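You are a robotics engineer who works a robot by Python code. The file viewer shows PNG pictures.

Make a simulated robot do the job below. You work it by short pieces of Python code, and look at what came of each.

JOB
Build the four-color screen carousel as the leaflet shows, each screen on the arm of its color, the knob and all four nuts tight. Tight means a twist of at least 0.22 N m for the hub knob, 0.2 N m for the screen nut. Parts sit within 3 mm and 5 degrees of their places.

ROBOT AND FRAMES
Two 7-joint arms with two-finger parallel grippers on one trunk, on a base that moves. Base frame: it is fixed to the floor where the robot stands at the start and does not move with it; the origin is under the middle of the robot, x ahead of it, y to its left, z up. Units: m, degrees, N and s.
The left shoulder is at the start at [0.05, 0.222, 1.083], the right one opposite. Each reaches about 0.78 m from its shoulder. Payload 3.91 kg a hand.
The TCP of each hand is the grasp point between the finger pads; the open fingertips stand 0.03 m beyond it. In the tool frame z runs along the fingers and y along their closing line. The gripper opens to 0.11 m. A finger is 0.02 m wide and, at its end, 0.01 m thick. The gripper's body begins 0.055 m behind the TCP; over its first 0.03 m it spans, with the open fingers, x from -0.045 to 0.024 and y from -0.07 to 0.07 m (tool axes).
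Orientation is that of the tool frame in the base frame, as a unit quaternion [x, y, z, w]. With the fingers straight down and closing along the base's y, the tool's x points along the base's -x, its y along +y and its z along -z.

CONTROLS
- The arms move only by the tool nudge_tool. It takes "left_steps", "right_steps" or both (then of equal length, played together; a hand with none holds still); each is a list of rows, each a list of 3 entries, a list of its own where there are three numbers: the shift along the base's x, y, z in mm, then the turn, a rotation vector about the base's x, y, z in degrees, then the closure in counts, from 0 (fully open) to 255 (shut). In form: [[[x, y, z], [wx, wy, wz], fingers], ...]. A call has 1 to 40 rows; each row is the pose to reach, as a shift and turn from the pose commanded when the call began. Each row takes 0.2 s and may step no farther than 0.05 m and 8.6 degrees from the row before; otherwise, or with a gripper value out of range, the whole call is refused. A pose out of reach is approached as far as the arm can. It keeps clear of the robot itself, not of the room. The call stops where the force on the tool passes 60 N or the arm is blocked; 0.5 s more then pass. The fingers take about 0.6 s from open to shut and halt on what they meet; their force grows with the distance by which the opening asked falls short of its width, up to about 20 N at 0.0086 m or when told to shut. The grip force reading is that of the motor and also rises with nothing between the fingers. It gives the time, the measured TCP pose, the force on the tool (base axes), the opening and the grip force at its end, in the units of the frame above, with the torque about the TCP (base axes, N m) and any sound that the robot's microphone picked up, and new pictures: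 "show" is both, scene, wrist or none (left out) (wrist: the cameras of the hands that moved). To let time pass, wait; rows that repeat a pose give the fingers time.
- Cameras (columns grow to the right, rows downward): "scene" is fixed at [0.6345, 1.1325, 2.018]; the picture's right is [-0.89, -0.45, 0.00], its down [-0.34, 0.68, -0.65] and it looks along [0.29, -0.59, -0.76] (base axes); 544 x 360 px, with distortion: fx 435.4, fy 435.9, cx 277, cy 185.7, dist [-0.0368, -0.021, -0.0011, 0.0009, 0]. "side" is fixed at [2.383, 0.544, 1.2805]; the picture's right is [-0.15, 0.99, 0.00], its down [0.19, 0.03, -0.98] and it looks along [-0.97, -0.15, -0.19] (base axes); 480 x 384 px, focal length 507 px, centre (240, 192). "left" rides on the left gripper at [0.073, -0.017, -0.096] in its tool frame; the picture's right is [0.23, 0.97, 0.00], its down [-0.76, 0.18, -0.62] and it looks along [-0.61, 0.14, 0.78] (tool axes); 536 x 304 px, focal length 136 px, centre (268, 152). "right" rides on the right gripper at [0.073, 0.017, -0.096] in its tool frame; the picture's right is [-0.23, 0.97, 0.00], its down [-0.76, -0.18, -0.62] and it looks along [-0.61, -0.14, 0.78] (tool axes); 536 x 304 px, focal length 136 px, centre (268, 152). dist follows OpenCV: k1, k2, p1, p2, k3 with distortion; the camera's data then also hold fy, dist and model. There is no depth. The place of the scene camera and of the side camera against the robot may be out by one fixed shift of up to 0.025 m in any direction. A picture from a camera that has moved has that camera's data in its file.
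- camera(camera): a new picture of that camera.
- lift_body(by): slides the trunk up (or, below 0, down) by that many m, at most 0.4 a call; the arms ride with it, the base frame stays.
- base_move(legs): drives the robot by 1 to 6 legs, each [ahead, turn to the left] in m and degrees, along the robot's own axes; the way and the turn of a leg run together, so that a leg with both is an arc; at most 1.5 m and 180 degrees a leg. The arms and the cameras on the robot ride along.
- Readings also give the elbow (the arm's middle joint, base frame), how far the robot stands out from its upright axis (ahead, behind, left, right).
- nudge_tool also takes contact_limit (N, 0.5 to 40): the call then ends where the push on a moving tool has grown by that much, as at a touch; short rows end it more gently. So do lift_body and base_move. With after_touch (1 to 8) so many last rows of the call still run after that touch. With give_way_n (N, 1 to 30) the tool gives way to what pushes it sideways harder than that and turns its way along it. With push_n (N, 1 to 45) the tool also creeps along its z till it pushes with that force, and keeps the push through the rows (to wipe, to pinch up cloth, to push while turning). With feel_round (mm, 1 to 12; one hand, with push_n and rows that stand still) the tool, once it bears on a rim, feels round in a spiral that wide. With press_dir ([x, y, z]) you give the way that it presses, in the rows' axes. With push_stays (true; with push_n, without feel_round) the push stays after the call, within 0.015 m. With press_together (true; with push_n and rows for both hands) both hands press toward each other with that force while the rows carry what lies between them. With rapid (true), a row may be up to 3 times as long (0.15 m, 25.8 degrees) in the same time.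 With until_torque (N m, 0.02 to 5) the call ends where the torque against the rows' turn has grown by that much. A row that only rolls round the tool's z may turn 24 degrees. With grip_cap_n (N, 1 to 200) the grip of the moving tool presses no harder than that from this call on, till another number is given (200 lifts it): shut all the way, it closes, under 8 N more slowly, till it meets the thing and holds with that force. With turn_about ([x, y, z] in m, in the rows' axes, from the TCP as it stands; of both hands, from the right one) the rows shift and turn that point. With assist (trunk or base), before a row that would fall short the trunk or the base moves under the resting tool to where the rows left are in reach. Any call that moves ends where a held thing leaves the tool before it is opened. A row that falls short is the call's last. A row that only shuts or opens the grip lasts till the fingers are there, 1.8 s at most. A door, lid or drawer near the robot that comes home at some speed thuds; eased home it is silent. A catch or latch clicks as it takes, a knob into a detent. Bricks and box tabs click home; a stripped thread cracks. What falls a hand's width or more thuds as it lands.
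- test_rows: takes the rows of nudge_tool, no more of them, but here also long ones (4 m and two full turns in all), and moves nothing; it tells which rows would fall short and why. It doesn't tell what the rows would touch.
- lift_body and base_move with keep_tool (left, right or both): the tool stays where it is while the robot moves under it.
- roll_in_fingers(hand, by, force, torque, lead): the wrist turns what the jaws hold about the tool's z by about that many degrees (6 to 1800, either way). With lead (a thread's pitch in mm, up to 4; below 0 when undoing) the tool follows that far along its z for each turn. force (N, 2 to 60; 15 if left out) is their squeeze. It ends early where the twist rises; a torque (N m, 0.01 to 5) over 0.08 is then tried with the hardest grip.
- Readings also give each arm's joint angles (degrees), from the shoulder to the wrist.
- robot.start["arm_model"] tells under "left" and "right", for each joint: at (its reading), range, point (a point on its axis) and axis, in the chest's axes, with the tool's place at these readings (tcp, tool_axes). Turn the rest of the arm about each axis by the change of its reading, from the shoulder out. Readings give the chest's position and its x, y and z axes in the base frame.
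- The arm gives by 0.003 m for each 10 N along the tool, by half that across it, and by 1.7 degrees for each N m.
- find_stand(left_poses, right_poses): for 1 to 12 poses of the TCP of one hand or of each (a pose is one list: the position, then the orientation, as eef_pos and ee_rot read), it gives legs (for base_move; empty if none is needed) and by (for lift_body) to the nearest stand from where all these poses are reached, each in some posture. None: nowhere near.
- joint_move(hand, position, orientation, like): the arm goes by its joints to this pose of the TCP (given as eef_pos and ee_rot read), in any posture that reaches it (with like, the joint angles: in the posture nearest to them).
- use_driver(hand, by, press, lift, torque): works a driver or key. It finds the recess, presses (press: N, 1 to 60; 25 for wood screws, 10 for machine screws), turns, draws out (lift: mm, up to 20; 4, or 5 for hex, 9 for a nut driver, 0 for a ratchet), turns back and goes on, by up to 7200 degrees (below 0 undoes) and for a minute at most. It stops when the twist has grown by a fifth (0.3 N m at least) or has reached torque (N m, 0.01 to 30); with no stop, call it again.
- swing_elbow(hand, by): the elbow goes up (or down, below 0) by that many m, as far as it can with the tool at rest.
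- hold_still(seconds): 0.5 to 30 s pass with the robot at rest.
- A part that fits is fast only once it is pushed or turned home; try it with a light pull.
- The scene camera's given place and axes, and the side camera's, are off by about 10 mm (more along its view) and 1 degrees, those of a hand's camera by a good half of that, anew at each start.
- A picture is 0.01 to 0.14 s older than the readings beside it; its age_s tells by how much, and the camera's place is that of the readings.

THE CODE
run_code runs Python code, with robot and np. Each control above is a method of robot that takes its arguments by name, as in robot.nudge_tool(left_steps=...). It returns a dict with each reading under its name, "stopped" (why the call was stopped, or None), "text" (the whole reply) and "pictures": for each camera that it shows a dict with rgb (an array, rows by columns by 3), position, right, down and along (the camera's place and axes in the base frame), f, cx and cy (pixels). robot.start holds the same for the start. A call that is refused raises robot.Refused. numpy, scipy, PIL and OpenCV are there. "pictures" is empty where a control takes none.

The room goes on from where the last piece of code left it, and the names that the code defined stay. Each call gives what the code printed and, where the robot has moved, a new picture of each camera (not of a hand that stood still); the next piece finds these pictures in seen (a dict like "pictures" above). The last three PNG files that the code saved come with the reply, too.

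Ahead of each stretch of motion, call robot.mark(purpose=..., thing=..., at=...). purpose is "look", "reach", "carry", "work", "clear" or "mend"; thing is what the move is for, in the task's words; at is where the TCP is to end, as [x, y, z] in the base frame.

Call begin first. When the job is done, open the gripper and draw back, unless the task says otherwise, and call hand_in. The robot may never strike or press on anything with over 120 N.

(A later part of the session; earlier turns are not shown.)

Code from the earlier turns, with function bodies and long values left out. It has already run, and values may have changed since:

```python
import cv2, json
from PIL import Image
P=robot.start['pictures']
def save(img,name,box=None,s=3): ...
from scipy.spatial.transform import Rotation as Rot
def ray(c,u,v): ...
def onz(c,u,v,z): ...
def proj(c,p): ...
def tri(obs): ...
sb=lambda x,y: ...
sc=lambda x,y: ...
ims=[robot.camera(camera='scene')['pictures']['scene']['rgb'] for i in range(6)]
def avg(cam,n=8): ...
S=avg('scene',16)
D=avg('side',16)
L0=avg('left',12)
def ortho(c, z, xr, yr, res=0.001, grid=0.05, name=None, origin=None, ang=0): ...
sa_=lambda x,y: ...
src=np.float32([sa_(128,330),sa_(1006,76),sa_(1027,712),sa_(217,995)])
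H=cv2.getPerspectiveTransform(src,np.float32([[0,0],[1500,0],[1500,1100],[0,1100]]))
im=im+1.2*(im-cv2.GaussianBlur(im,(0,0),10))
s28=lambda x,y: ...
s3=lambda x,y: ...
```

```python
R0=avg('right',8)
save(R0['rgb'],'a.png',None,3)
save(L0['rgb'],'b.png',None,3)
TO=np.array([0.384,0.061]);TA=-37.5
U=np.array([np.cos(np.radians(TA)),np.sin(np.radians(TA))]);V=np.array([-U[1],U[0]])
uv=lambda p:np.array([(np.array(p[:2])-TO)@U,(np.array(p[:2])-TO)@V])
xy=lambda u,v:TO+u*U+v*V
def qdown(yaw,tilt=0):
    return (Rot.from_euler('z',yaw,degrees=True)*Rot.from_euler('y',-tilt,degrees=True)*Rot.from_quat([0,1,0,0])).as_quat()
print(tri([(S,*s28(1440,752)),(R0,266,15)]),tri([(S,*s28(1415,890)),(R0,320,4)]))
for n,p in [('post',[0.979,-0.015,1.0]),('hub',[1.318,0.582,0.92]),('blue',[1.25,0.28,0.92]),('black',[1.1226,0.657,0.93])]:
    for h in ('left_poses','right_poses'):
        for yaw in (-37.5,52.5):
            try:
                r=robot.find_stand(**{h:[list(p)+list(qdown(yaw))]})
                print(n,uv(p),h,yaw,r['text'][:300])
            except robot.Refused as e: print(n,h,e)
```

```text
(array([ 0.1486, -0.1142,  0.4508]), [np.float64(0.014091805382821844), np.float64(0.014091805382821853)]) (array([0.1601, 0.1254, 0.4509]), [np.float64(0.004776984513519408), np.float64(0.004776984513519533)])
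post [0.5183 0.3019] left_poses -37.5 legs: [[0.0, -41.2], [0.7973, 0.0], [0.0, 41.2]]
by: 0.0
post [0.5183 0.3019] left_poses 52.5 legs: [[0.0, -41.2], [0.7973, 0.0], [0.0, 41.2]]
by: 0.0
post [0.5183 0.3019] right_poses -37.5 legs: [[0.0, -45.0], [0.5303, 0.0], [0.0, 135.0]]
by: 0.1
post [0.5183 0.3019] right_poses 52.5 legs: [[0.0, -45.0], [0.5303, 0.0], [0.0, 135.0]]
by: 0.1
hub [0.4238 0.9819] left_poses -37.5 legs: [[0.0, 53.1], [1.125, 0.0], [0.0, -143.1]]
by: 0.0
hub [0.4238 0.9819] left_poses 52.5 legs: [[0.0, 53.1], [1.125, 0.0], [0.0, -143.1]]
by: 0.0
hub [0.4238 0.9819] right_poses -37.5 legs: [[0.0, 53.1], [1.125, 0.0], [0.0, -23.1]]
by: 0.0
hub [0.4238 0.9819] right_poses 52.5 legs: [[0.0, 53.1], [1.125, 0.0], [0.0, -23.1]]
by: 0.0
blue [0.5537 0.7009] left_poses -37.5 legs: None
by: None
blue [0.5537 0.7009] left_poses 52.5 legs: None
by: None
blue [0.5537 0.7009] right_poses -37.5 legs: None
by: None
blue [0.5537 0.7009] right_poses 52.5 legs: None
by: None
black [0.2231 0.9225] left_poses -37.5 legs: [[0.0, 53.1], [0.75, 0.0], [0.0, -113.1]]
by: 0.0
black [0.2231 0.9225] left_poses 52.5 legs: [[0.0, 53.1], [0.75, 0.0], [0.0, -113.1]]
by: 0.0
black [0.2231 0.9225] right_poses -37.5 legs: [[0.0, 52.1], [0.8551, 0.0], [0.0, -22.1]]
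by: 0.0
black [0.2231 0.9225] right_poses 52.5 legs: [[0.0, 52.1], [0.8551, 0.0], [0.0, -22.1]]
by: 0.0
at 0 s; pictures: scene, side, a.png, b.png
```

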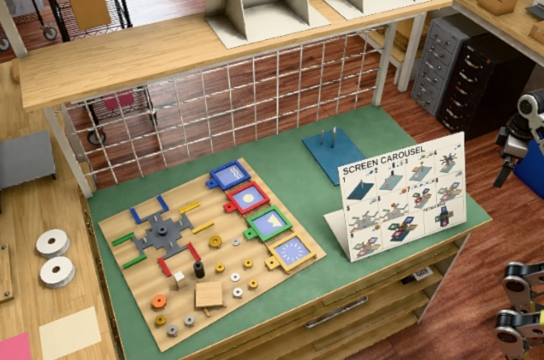

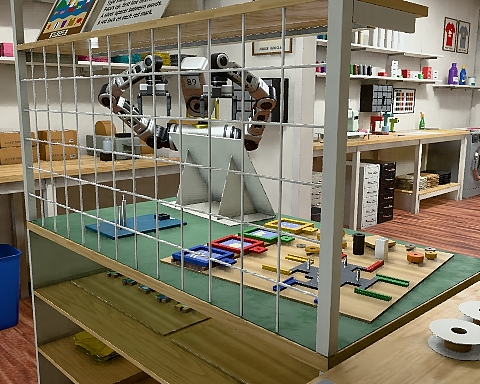

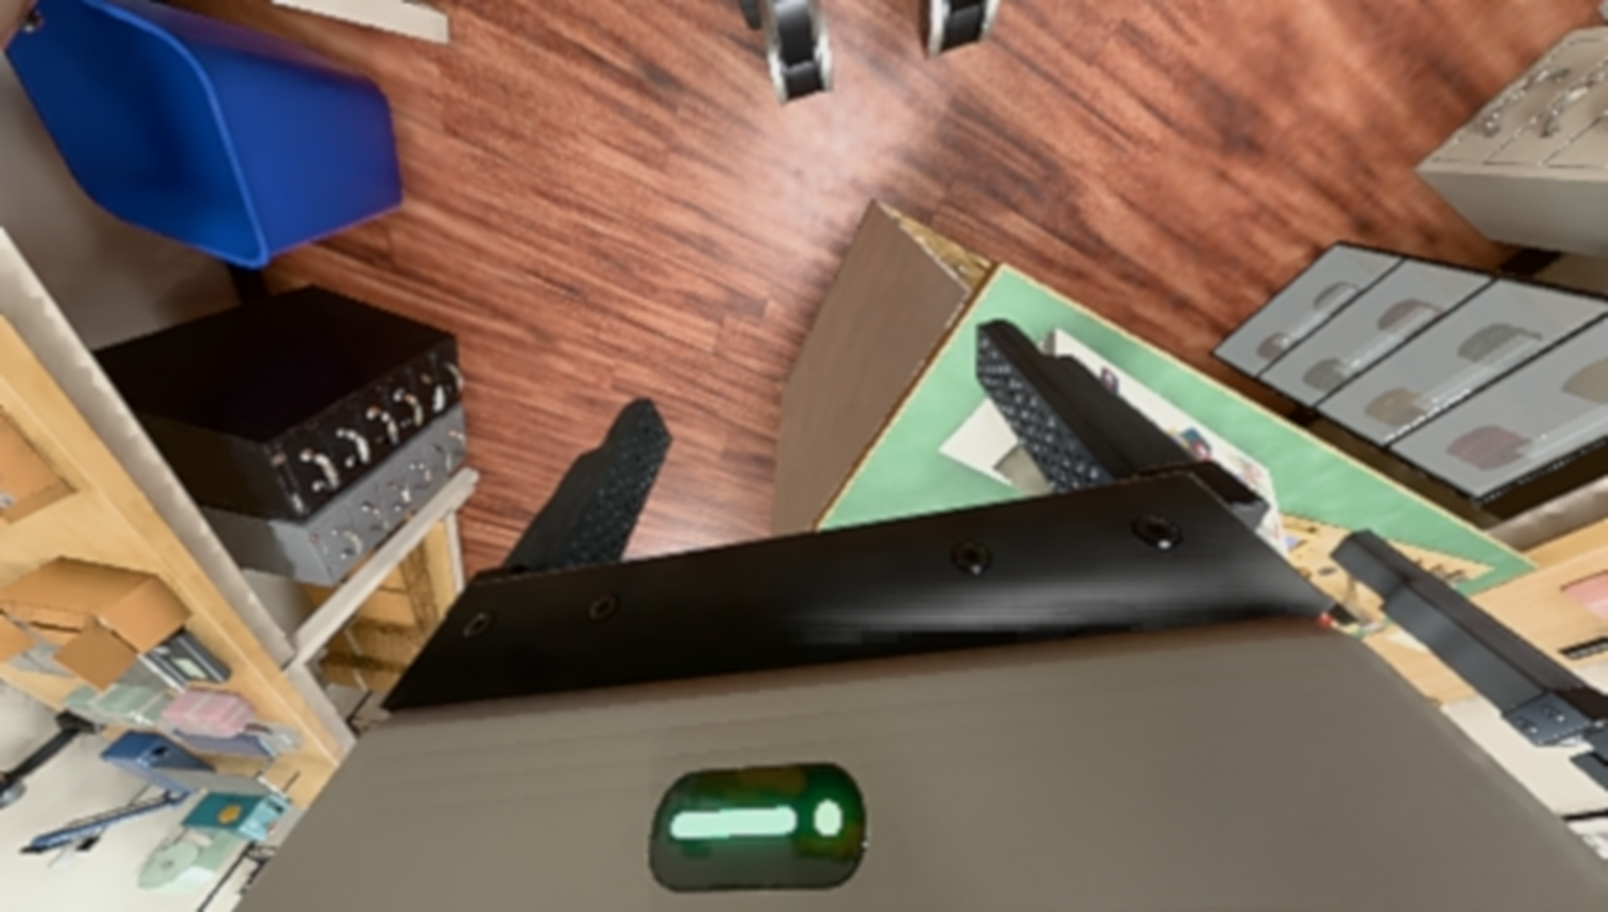

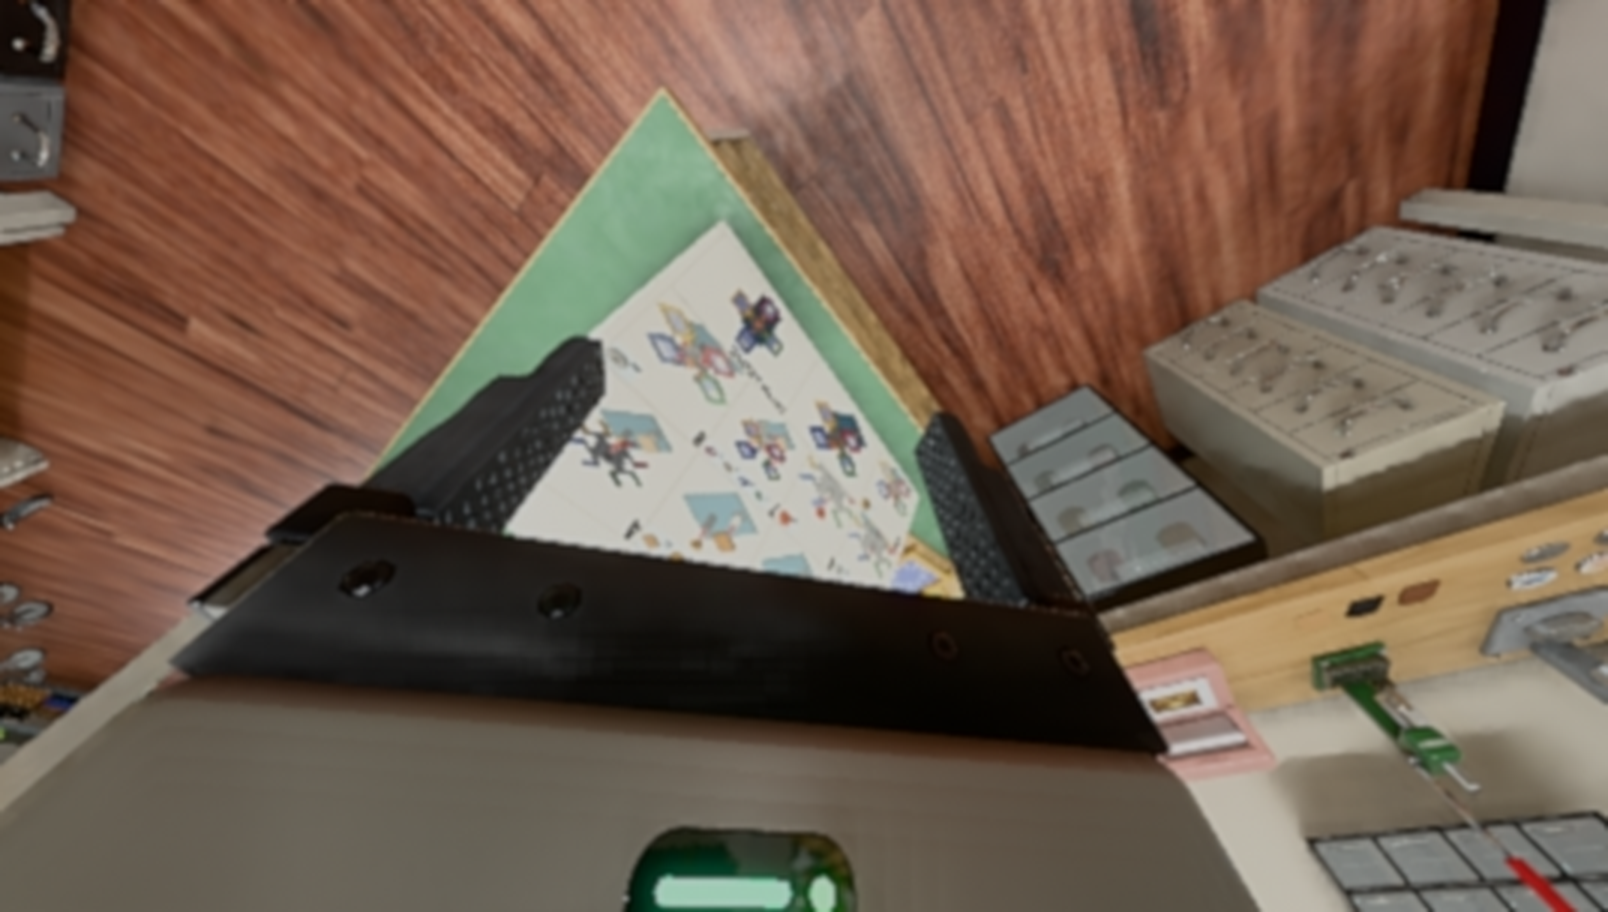

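```python
fs=[(327,515),(400,493),(467,472),(533,452),(597,433),(659,413),(718,393),(777,375),(833,357),(889,338),(943,322)]
fd=[(832,995),(725,947),(630,905),(548,868),(474,835),(410,805),(350,778),(300,755),(250,731),(207,711),(167,692)]
for a,b in zip(fs,fd):
    p,e=tri([(S,*s28(*a)),(D,*s3(*b))]);print(uv(p),p[2],e[0])
ortho(S,0.895,(-0.1,0.75),(0.5,1.22),0.0006,0.05,'a.png',TO,TA)
ortho(S,0.888,(0.2,0.75),(-0.05,0.6),0.0006,0.05,'b.png',TO,TA)
save(D['rgb'],'c.png',(70,180,200,260),10)
print('cab',uv(onz(S,*s28(1313,655),0.85)),uv(onz(S,*s28(1170,903),0.0)))
for n,a,b in [('leaf TL',(947,466),(718,428)),('leaf TR',(1298,368),(510,396)),('leaf BL',(982,733),(826,650)),('leaf base',(905,603),(695,678))]:
    p,e=tri([(S,*s28(*a)),(D,*s3(*b))]);print(n,uv(p),p[2])
print(uv(onz(S,*s28(1305,622),0.882)))
```

```text
[0.6879 1.0685] 0.8836987697673183 0.004590461721834142
[0.6853 0.9772] 0.8822478318666193 0.0037667964629928257
[0.6853 0.8893] 0.8817279891874253 0.0049282269023778755
[0.6839 0.8009] 0.8809438768231733 0.005604053911795255
[0.683  0.7123] 0.8798990608285936 0.006987861329332472
[0.6819 0.6244] 0.8803627772897945 0.0069341485191215585
[0.6829 0.5372] 0.881127831963751 0.007469353794046813
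[0.6804 0.4493] 0.8804609433004381 0.006895880066672665
[0.6805 0.3616] 0.8816738710215951 0.008614962812901182
[0.6795 0.2726] 0.8825556939105269 0.007556182153933808
[0.6778 0.184 ] 0.8824509077116698 0.008725892683972841
cab [-0.0025  0.0886] [0.0331 0.0084]
leaf TL [0.2235 0.4851] 1.1388273594130613
leaf TR [0.1796 0.0728] 1.1462351749104518
leaf BL [0.0684 0.5011] 0.8819420927544215
leaf base [0.2565 0.4892] 0.881873052117665
[0.025 0.09 ]
at 0 s; pictures: a.png, b.png, c.png
```

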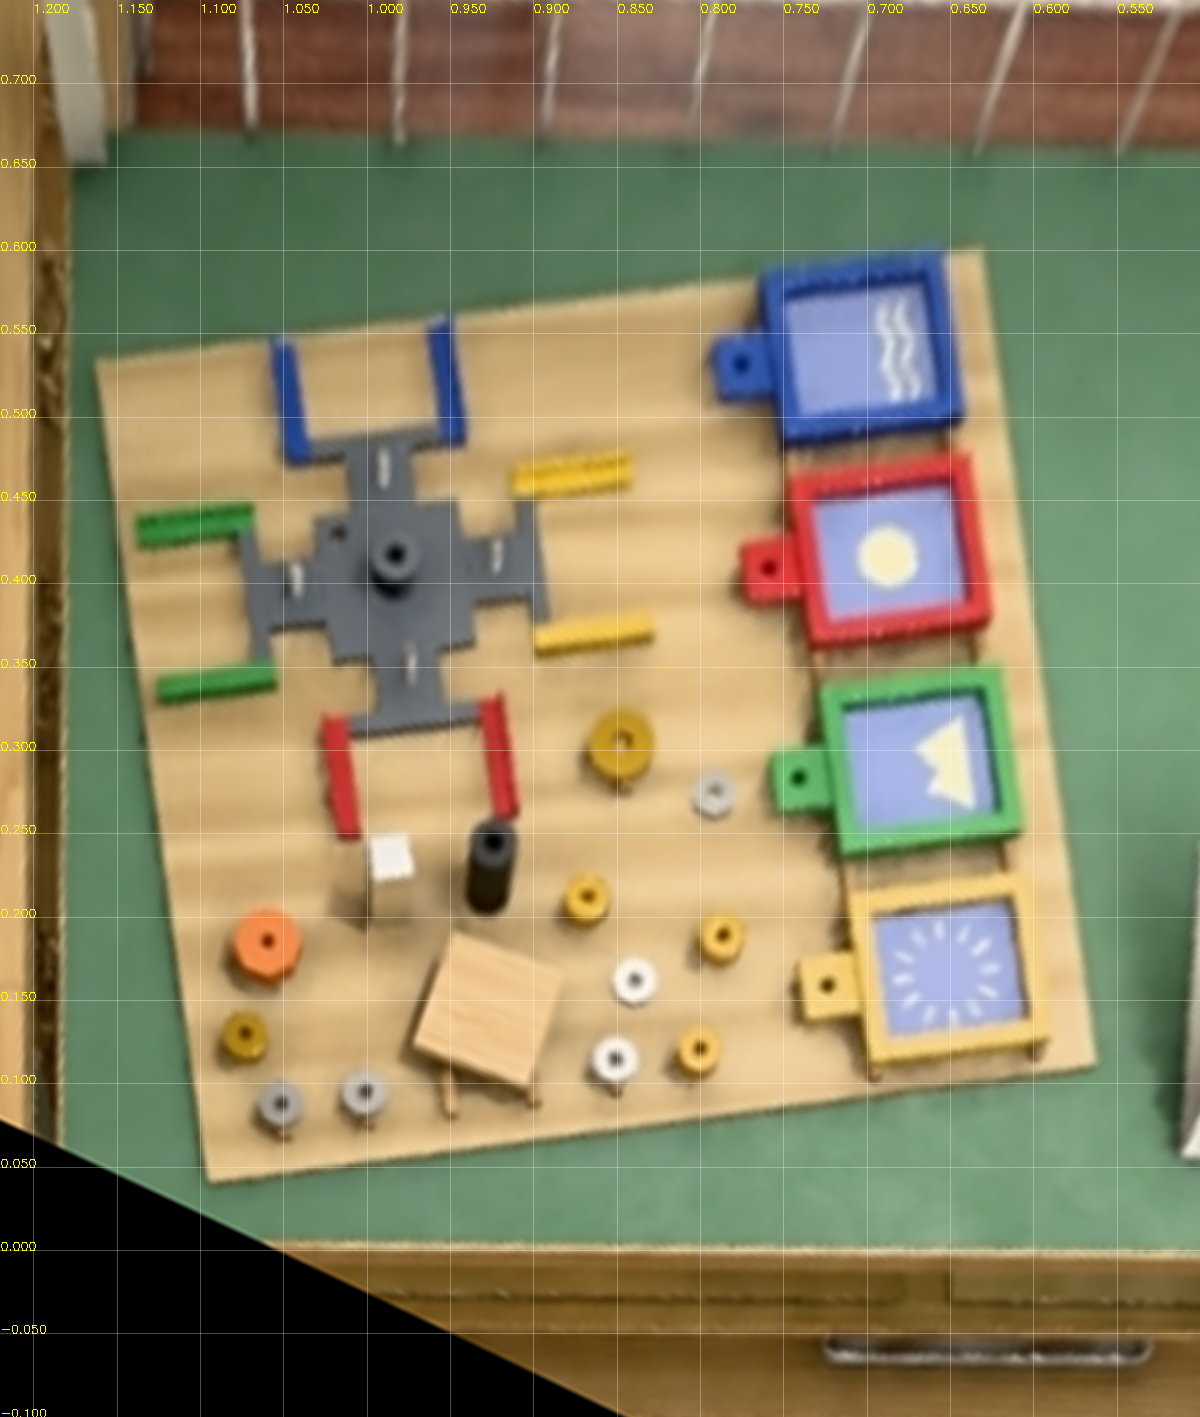

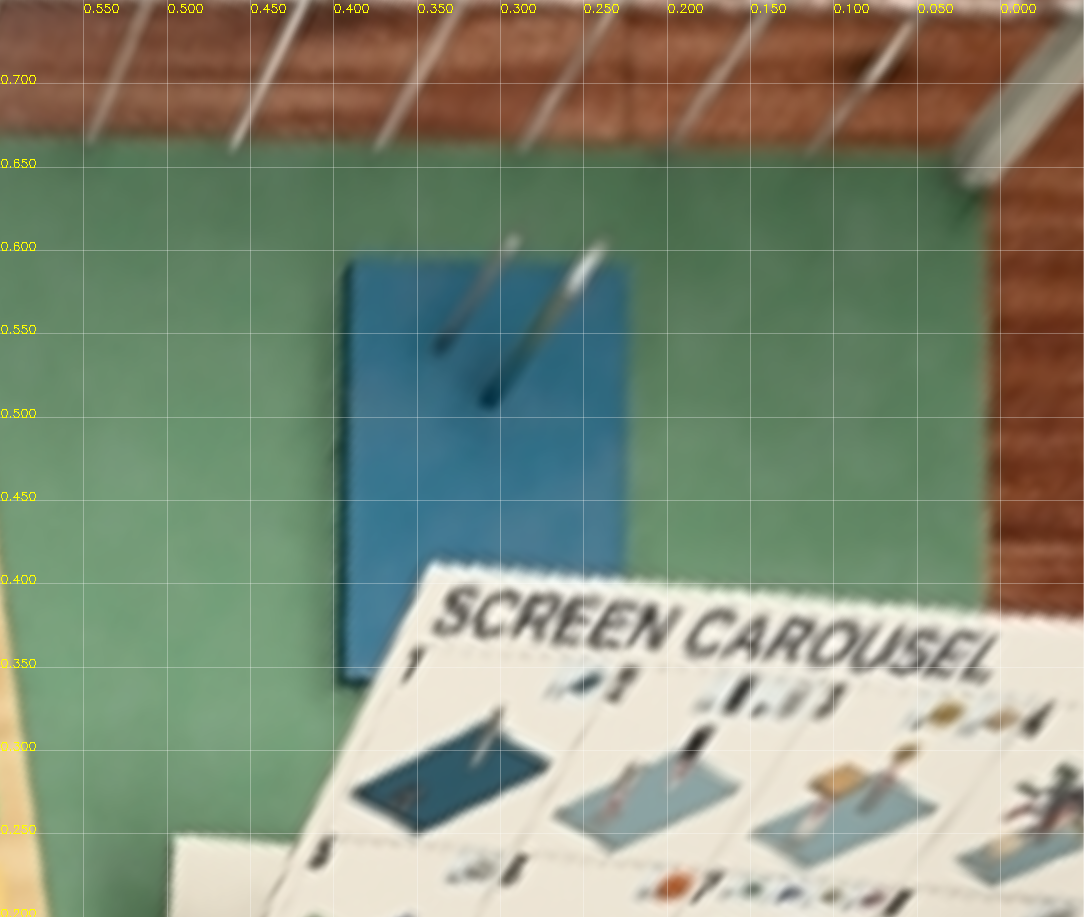

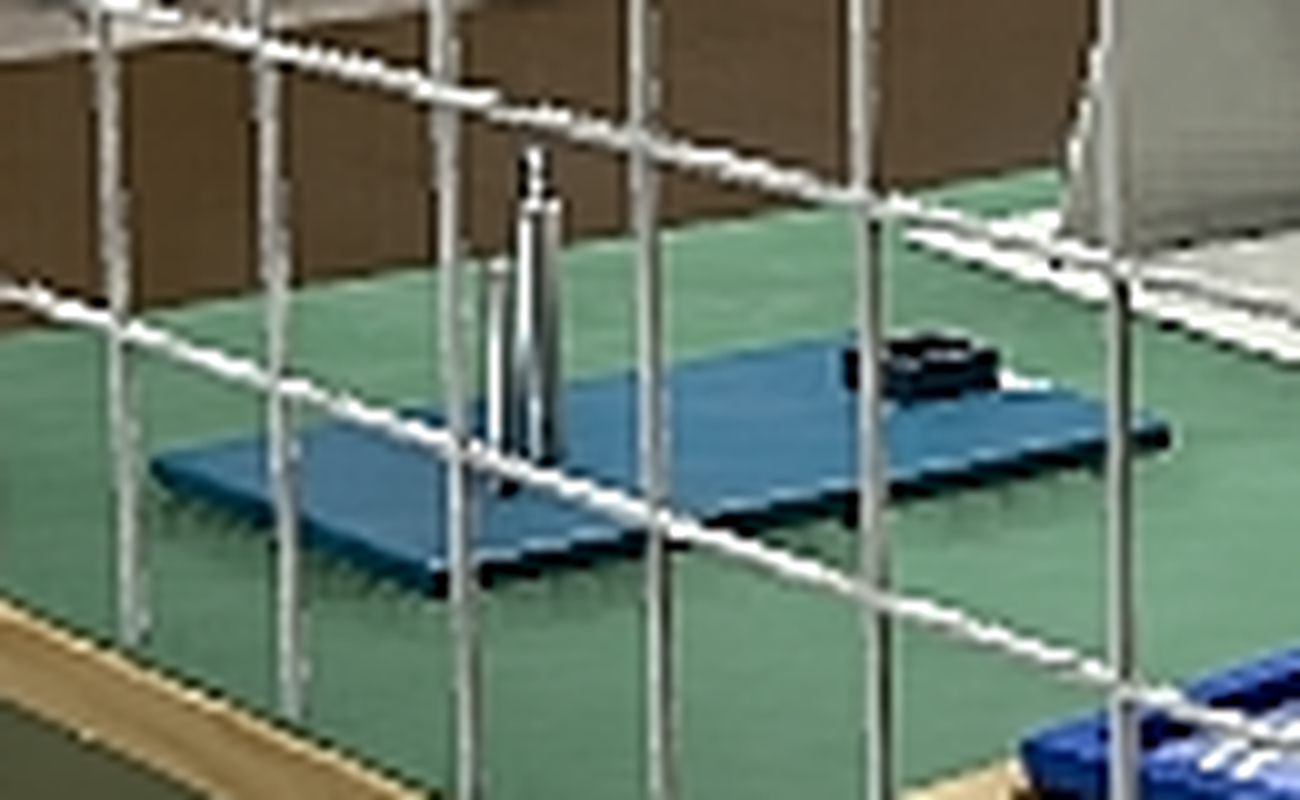

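```python
import time
t0=time.time()
def stand_of(r):
    if r.get('legs') is None: return None
    x=y=h=0
    for a,t in r['legs']:
        x+=a*np.cos(np.radians(h));y+=a*np.sin(np.radians(h));h+=t
    return uv([x,y]).round(3),round(h-TA,1),r['by']
r=robot.find_stand(right_poses=[[*xy(0.45,0.7),0.95,*qdown(0)]]);print(r)
for u in (0.42,0.46,0.49,0.52):
    for v in (0.5,0.62,0.75,0.9):
        r=robot.find_stand(right_poses=[[*xy(u,v),0.95,*qdown(0)]]);print(u,v,stand_of(r))
print(time.time()-t0)
save(S['rgb'],'a.png',(470,80,544,360),4)
save(D['rgb'],'b.png',(90,40,290,180),7)
```

```text
{'stopped': None, 'text': 'legs: [[0.0, 52.1], [0.8551, 0.0], [0.0, -22.1]]\nby: 0.0', 'legs': [[0.0, 52.1], [0.8551, 0.0], [0.0, -22.1]], 'by': 0.0, 'pictures': {}}
0.42 0.5 (array([-0.262,  0.573]), 52.5, 0.0)
0.42 0.62 (array([-0.262,  0.573]), 67.5, 0.0)
0.42 0.75 (array([-0.262,  0.573]), 97.5, 0.0)
0.42 0.9 (array([-0.279,  0.843]), 67.5, 0.0)
0.46 0.5 (array([-0.262,  0.573]), 67.5, 0.0)
0.46 0.62 (array([-0.262,  0.573]), 67.5, 0.0)
0.46 0.75 (array([-0.262,  0.573]), 97.5, 0.0)
0.46 0.9 (array([-0.279,  0.843]), 67.5, 0.0)
0.49 0.5 (array([-0.262,  0.573]), 67.5, 0.0)
0.49 0.62 (array([-0.262,  0.573]), 67.5, 0.0)
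0.49 0.75 (array([-0.262,  0.573]), 97.5, 0.0)
0.49 0.9 (array([-0.279,  0.843]), 67.5, 0.0)
0.52 0.5 None
0.52 0.62 None
0.52 0.75 None
0.52 0.9 None
5.846778869628906
at 0 s; pictures: scene, side, a.png, b.png
```

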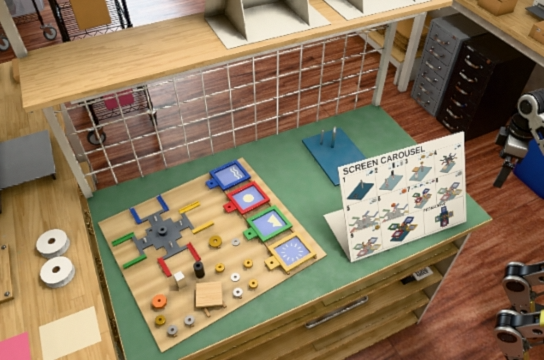

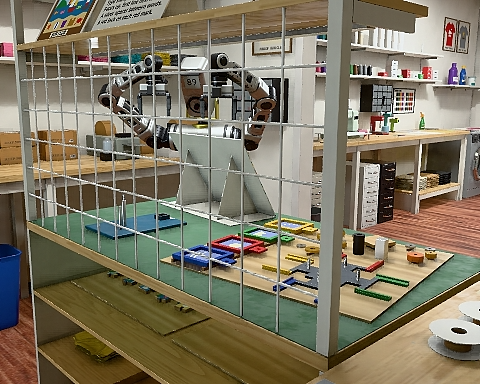

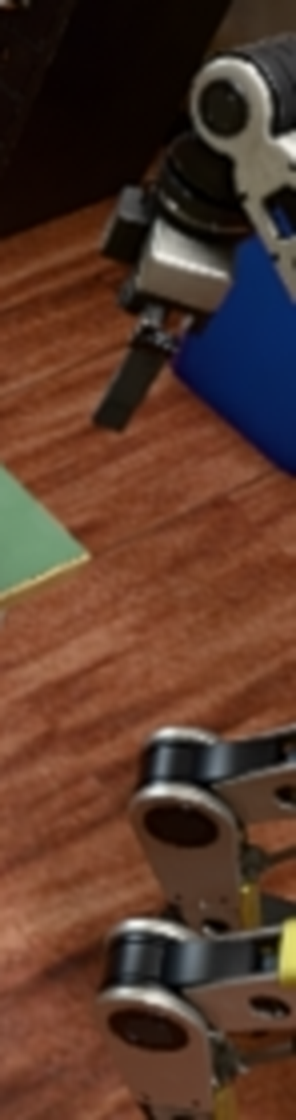

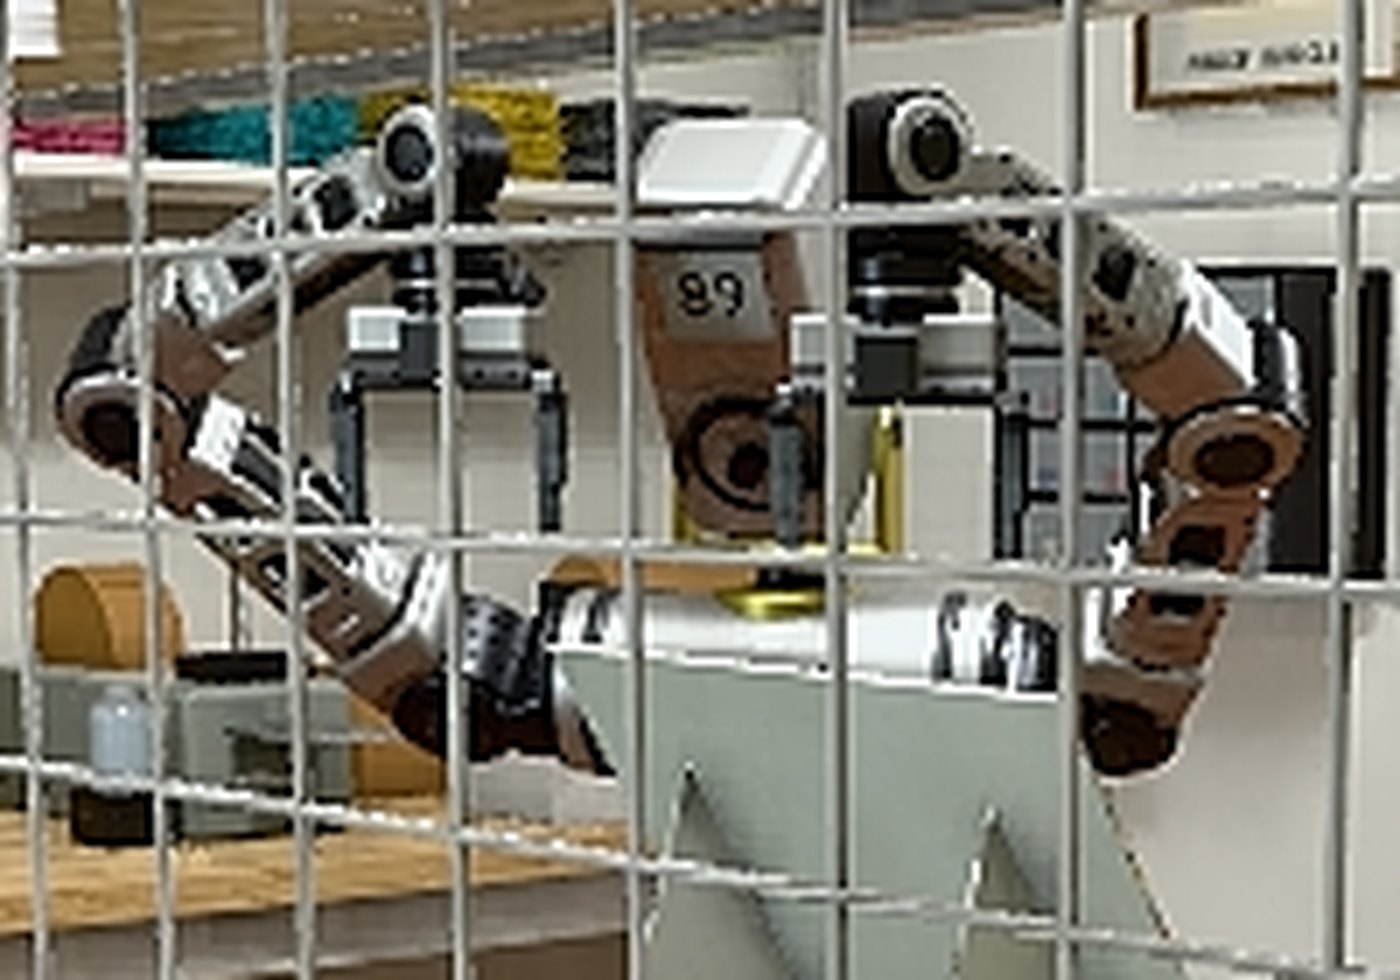

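```python
p,e=tri([(L0,*s3(661,88)),(R0,*s3(1000,262))]);print(p,e,uv(p))
for z in (0.87,0.88,0.89):
    print(z,[uv(onz(L0,*s3(*a),z)) for a in [(661,88),(930,415),(375,470),(725,221)]],[uv(onz(R0,*s3(*a),z)) for a in [(1000,262),(1535,566),(815,528)]])
print('cab foot',uv(onz(R0,*s3(875,200),0)),uv(onz(L0,*s3(750,133),0)))
AM=robot.start['arm_model']
def fk(q,h='right'):
    m=AM[h];R=np.eye(3);t=np.zeros(3);pts=[];axs=[]
    for i in range(7):
        a=np.array(m['axis'][i]);a=a/np.linalg.norm(a);p=np.array(m['point'][i])
        pts.append(R@p+t);axs.append(R@a)
        Ri=Rot.from_rotvec(a*np.radians(q[i]-m['at'][i])).as_matrix()
        t=R@(p-Ri@p)+t;R=R@Ri
    return R@np.array(m['tcp'])+t,R@np.array(m['tool_axes']).T,np.array(pts),np.array(axs)
for q in ([0,0,0,2,0,0,0],[90,0,0,2,0,0,0],[90,90,0,2,0,0,0],[90,0,0,60,0,0,0],[90,0,-90,60,0,0,0],[90,0,-90,60,0,60,0]):
    p,R,pts,ax=fk(q);print(q,p,pts[3],pts[5],R[:,0],R[:,2])
r=robot.test_rows(right_steps=[[[200,-400,-200],[0,0,-90],0]]);print(r)
```

```text
[0.3821 0.0304 0.893 ] [np.float64(0.008763478330048749), np.float64(0.008763478330048704)] [ 0.0171 -0.0254]
0.87 [array([ 0.0296, -0.029 ]), array([0.0135, 0.3827]), array([ 0.666 , -0.0325]), array([0.0578, 0.0679])] [array([ 0.0091, -0.0162]), array([0.0113, 1.2004]), array([ 0.4487, -0.0173])]
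0.88 [array([ 0.0279, -0.0268]), array([0.0122, 0.3755]), array([ 0.6498, -0.0303]), array([0.0555, 0.0679])] [array([ 0.0088, -0.0212]), array([0.011 , 1.1682]), array([ 0.4386, -0.0223])]
0.89 [array([ 0.0263, -0.0246]), array([0.011 , 0.3683]), array([ 0.6336, -0.028 ]), array([0.0532, 0.0678])] [array([ 0.0086, -0.0262]), array([0.0107, 1.1359]), array([ 0.4285, -0.0273])]
cab foot [ 0.0478 -0.0041] [ 0.0675 -0.0236]
[0, 0, 0, 2, 0, 0, 0] [ 0.0666 -0.2221 -0.776 ] [ 0.07   -0.2222 -0.2976] [ 0.0601 -0.2222 -0.5861] [-0.9994  0.0001 -0.0349] [ 0.0349  0.0001 -0.9994]
[90, 0, 0, 2, 0, 0, 0] [ 0.826  -0.2221  0.0166] [ 0.3476 -0.2222  0.02  ] [ 0.6361 -0.2222  0.0101] [ 0.0349  0.0001 -0.9994] [0.9994 0.0001 0.0349]
[90, 90, 0, 2, 0, 0, 0] [ 0.0501 -0.9982  0.0166] [ 0.05   -0.5198  0.02  ] [ 0.05   -0.8083  0.0101] [ 0.     -0.0349 -0.9994] [ 0.0001 -0.9994  0.0349]
[90, 0, 0, 60, 0, 0, 0] [ 0.604  -0.2221  0.4239] [ 0.3476 -0.2222  0.02  ] [ 0.509  -0.2222  0.2594] [ 0.866   0.0001 -0.5   ] [0.5    0.0001 0.866 ]
[90, 0, -90, 60, 0, 0, 0] [ 0.604   0.2017 -0.0001] [ 0.3476 -0.2023  0.    ] [ 0.5089  0.0372 -0.0001] [ 0.8661 -0.4999 -0.0001] [ 0.4999  0.8661 -0.0001]
[90, 0, -90, 60, 0, 60, 0] [ 0.414   0.2018 -0.0001] [ 0.3476 -0.2023  0.    ] [ 0.5089  0.0372 -0.0001] [ 0.866   0.5001 -0.0001] [-0.5001  0.866   0.    ]
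{'stopped': None, 'text': 'every row is in reach', 'every row is in reach': '', 'pictures': {}}
at 0 s; pictures: scene, side
```

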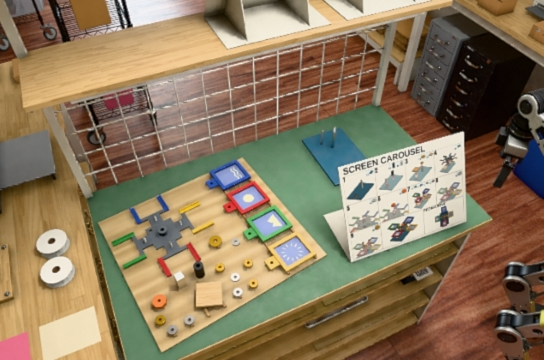

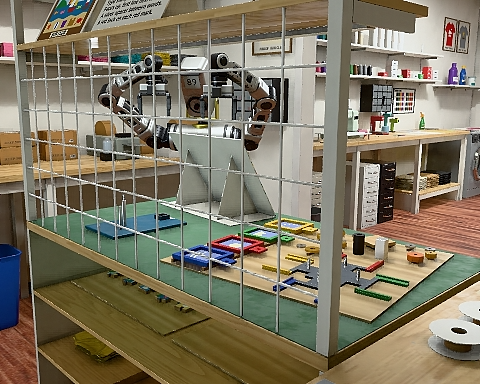

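```python
robot.mark(purpose="reach",thing="base of the carousel",at=[0.464,0.159,1.36])
r=robot.lift_body(by=0.15);print(r['text'])
```

```text
clock: 2.4
left_eef_pos: [0.4642, 0.1591, 1.361]
left_ee_rot: [0.0, 1.0, 0.001, 0.0]
left_force: [-0.6, 0.4, 0.5]
left_ft_torque: [-0.04, 0.01, -0.01]
left_opening: 0.1103
left_grip_force: 0.1
left_joint angles: [132.0, 22.6, -98.8, 60.8, -58.8, 115.1, -137.8]
left_elbow: [0.264, 0.3187, 1.4165]
right_eef_pos: [0.3099, -0.1448, 1.3695]
right_ee_rot: [0.0, 1.0, 0.0, -0.001]
right_force: [0.2, -0.1, 0.0]
right_ft_torque: [0.02, 0.03, -0.02]
right_opening: 0.1102
right_grip_force: 0.1
right_joint angles: [139.3, 36.1, -86.9, 95.1, -43.8, 115.0, -108.9]
right_elbow: [0.2156, -0.3815, 1.4239]
trunk travel left (down, up): [-0.475, 0.007]
robot x, y, heading: [-0.0013, -0.0028, -0.1]
stands out: [0.512, 0.293, 0.385, 0.444]
chest position: [-0.0002, -0.0001, 1.2317]
chest axes: [[1.0, 0.0, -0.0002], [0.0, 1.0, 0.0], [0.0002, 0.0, 1.0]]
at 2 s; pictures: scene, right, left, side
```

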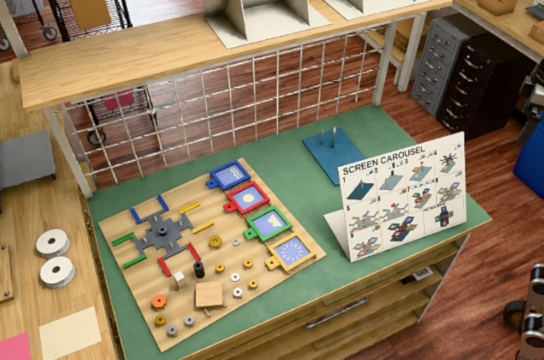

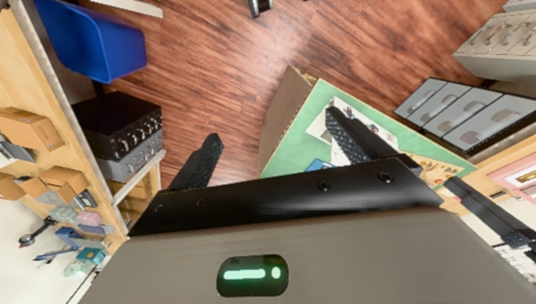

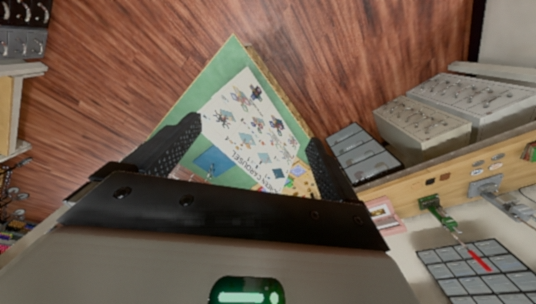

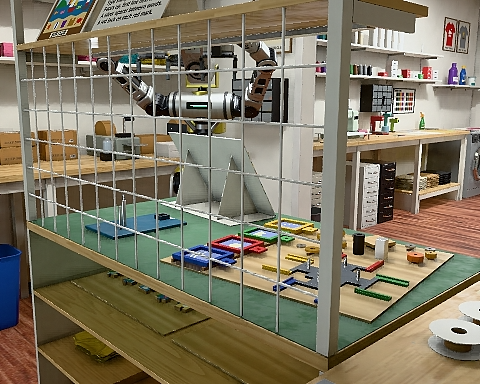

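```python
S1=avg('scene',4);D1=avg('side',4);R1=avg('right',4);L1=avg('left',4)
save(S1['rgb'],'a.png',(470,240,544,360),8)
save(D1['rgb'],'b.png',(90,40,290,180),6)
save(R1['rgb'],'c.png',(220,0,340,60),10)
for n,a in [('wheel',(513,313)),('wheel front',(503,313))]: print(n,onz(S1,*a,0.08))
print('knee',onz(R1,260,10,0.52))
for u in (0.49,0.52,0.55):
    for v in (0.62,):
        r=robot.find_stand(left_poses=[[*xy(u,v),0.95,*qdown(0)]]);print(u,v,stand_of(r))
```

```text
wheel [ 0.0213 -0.1535  0.08  ]
wheel front [ 0.0653 -0.1325  0.08  ]
knee [ 0.1023 -0.1356  0.52  ]
0.49 0.62 (array([-0.262,  0.573]), -52.5, -0.1)
0.52 0.62 None
0.55 0.62 None
at 2 s; pictures: scene, side, a.png, b.png, c.png
```

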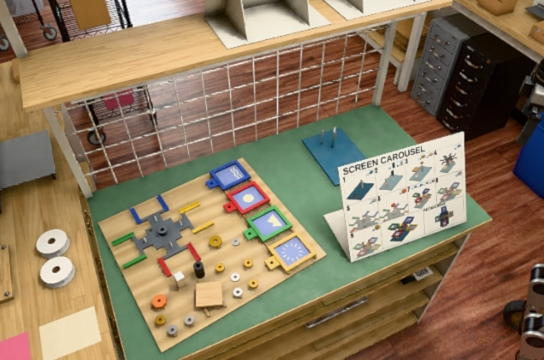

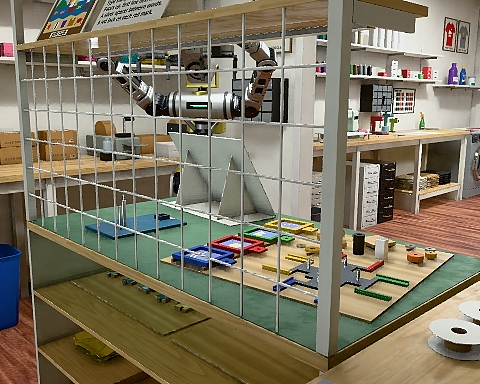

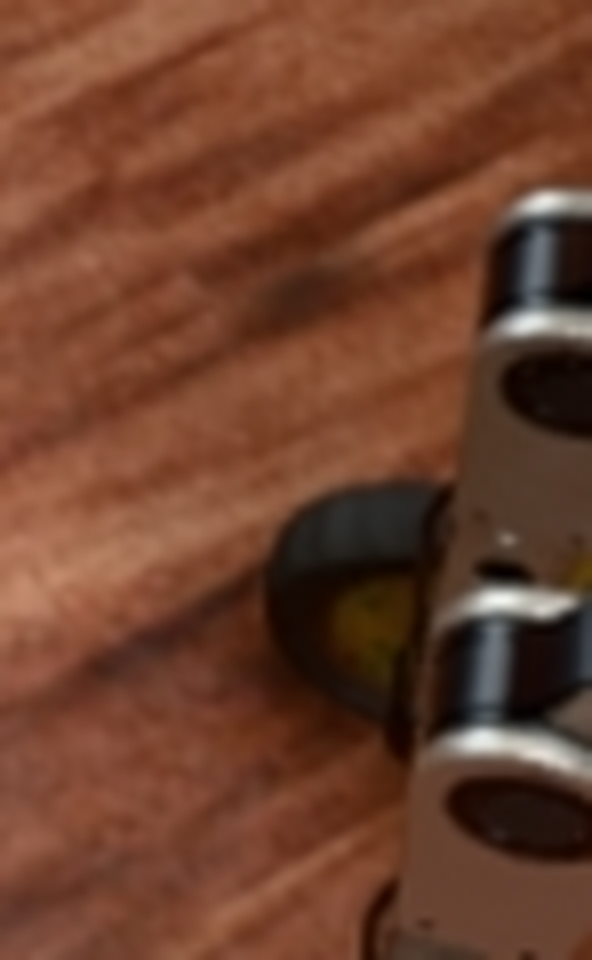

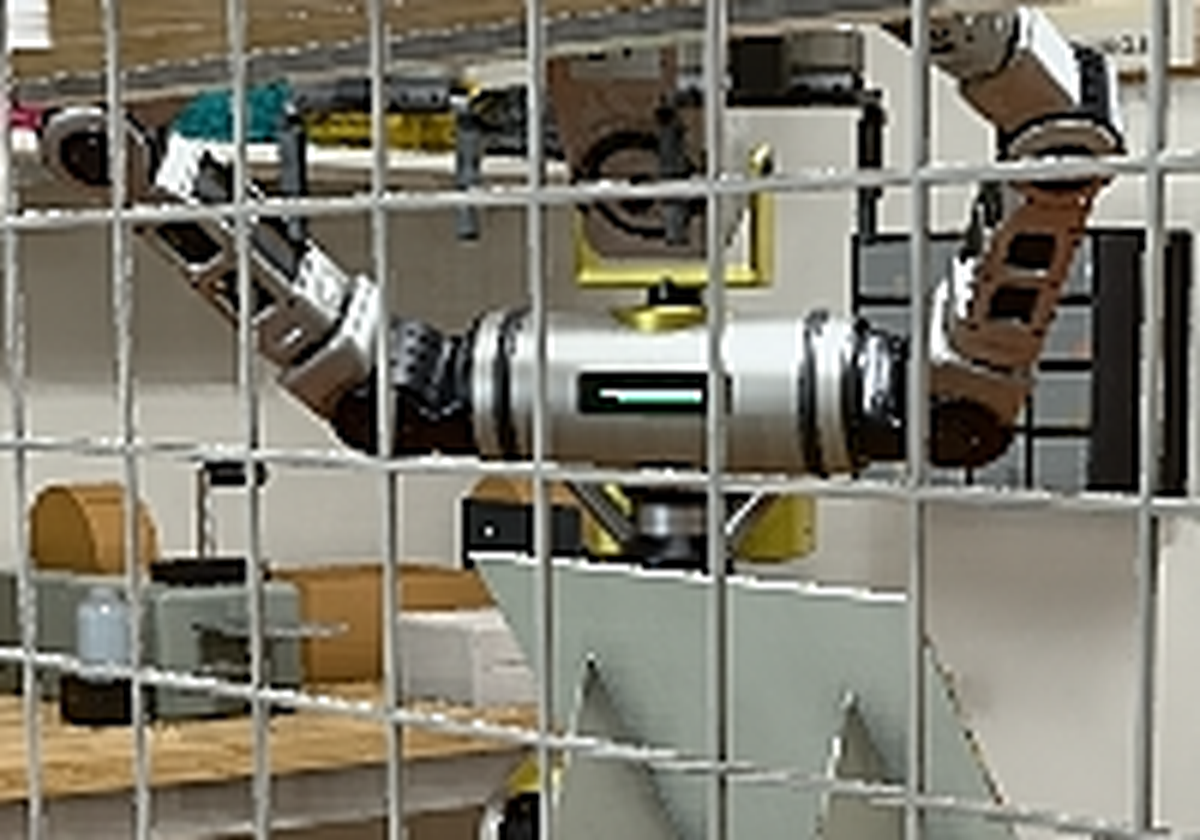

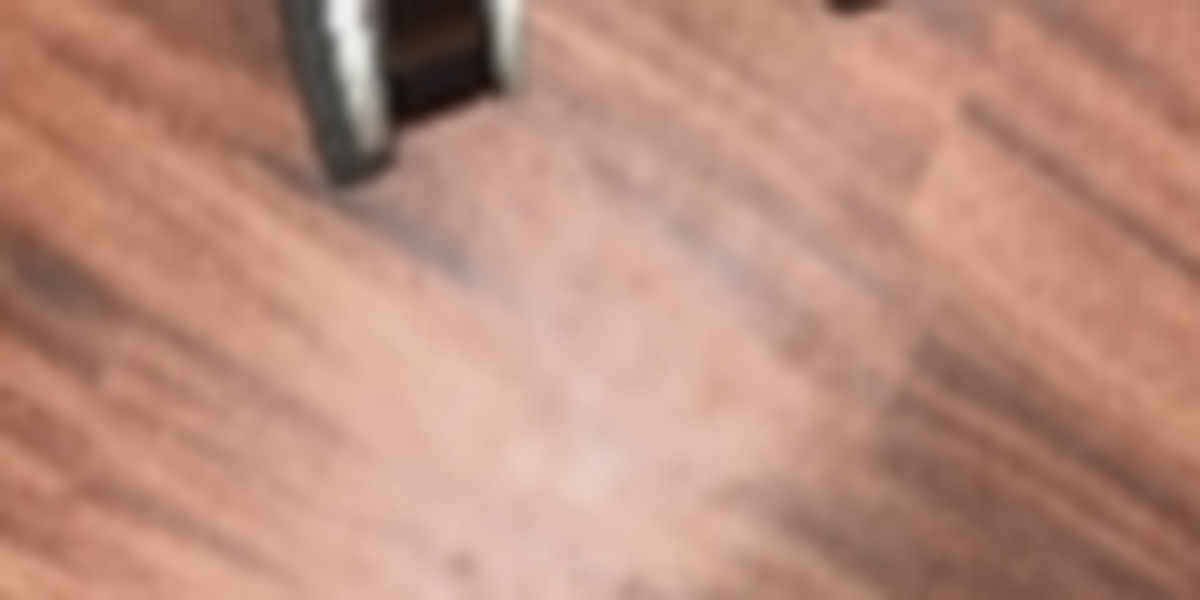

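```python
robot.mark(purpose="reach",thing="base of the carousel",at=[*xy(0.22,0.57),1.36])
r=robot.base_move(legs=[[0,52.6],[0.665,0],[0.04,-90]]);print(r['text'])
print(uv(r['robot x, y, heading']),r['robot x, y, heading'][2]-TA)
```

```text
clock: 12.3
left_eef_pos: [0.9055, 0.3958, 1.3623]
left_ee_rot: [0.31, 0.951, 0.0, 0.001]
left_force: [0.4, 0.0, -0.4]
left_ft_torque: [-0.01, 0.01, 0.0]
left_opening: 0.1103
left_grip_force: 0.1
left_joint angles: [132.0, 22.4, -98.6, 60.5, -58.9, 115.2, -137.8]
left_elbow: [0.8366, 0.6424, 1.418]
right_eef_pos: [0.6028, 0.2421, 1.3704]
right_ee_rot: [0.309, 0.951, 0.001, -0.001]
right_force: [-0.8, 0.5, 0.0]
right_ft_torque: [0.01, 0.0, -0.02]
right_opening: 0.1102
right_grip_force: 0.1
right_joint angles: [139.3, 36.1, -86.8, 95.0, -43.8, 115.2, -108.9]
right_elbow: [0.3892, 0.1076, 1.4249]
trunk travel left (down, up): [-0.475, 0.008]
robot x, y, heading: [0.4398, 0.5375, -36.0]
stands out: [0.511, 0.293, 0.384, 0.444]
chest position: [0.4386, 0.5424, 1.2333]
chest axes: [[0.8091, -0.5877, 0.0002], [0.5877, 0.8091, -0.0001], [-0.0001, 0.0002, 1.0]]
[-0.2458  0.412 ] 1.5
at 12 s; pictures: scene, right, left, side
```

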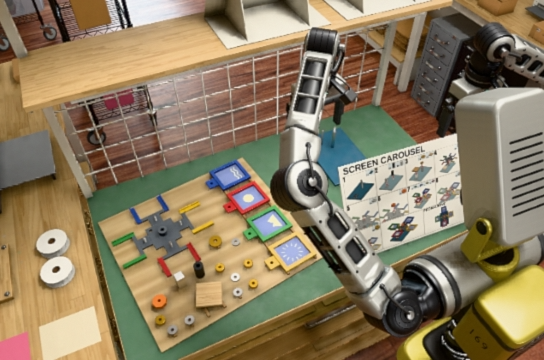

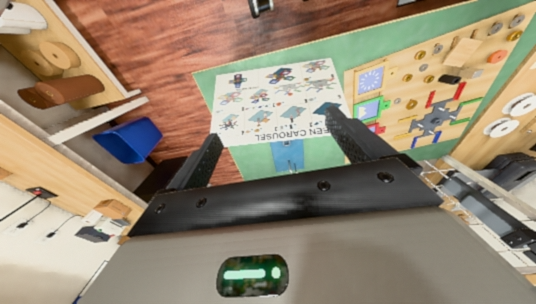

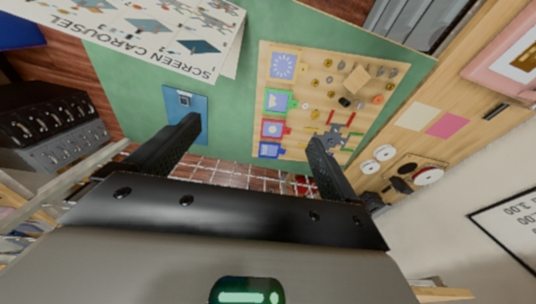

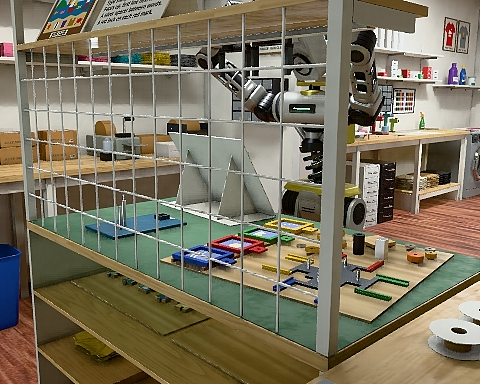

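```python
S2=avg('scene',4);D2=avg('side',4);R2=avg('right',8);L2=avg('left',8)
save(D2['rgb'],'a.png',(260,80,400,250),7)
save(L2['rgb'],'b.png',(60,0,460,190),4)
save(R2['rgb'],'c.png',(180,0,536,190),4.5)
print(r['chest axes'],r['chest position'])
```

```text
[[0.8091, -0.5877, 0.0002], [0.5877, 0.8091, -0.0001], [-0.0001, 0.0002, 1.0]] [0.4386, 0.5424, 1.2333]
at 12 s; pictures: a.png, b.png, c.png
```

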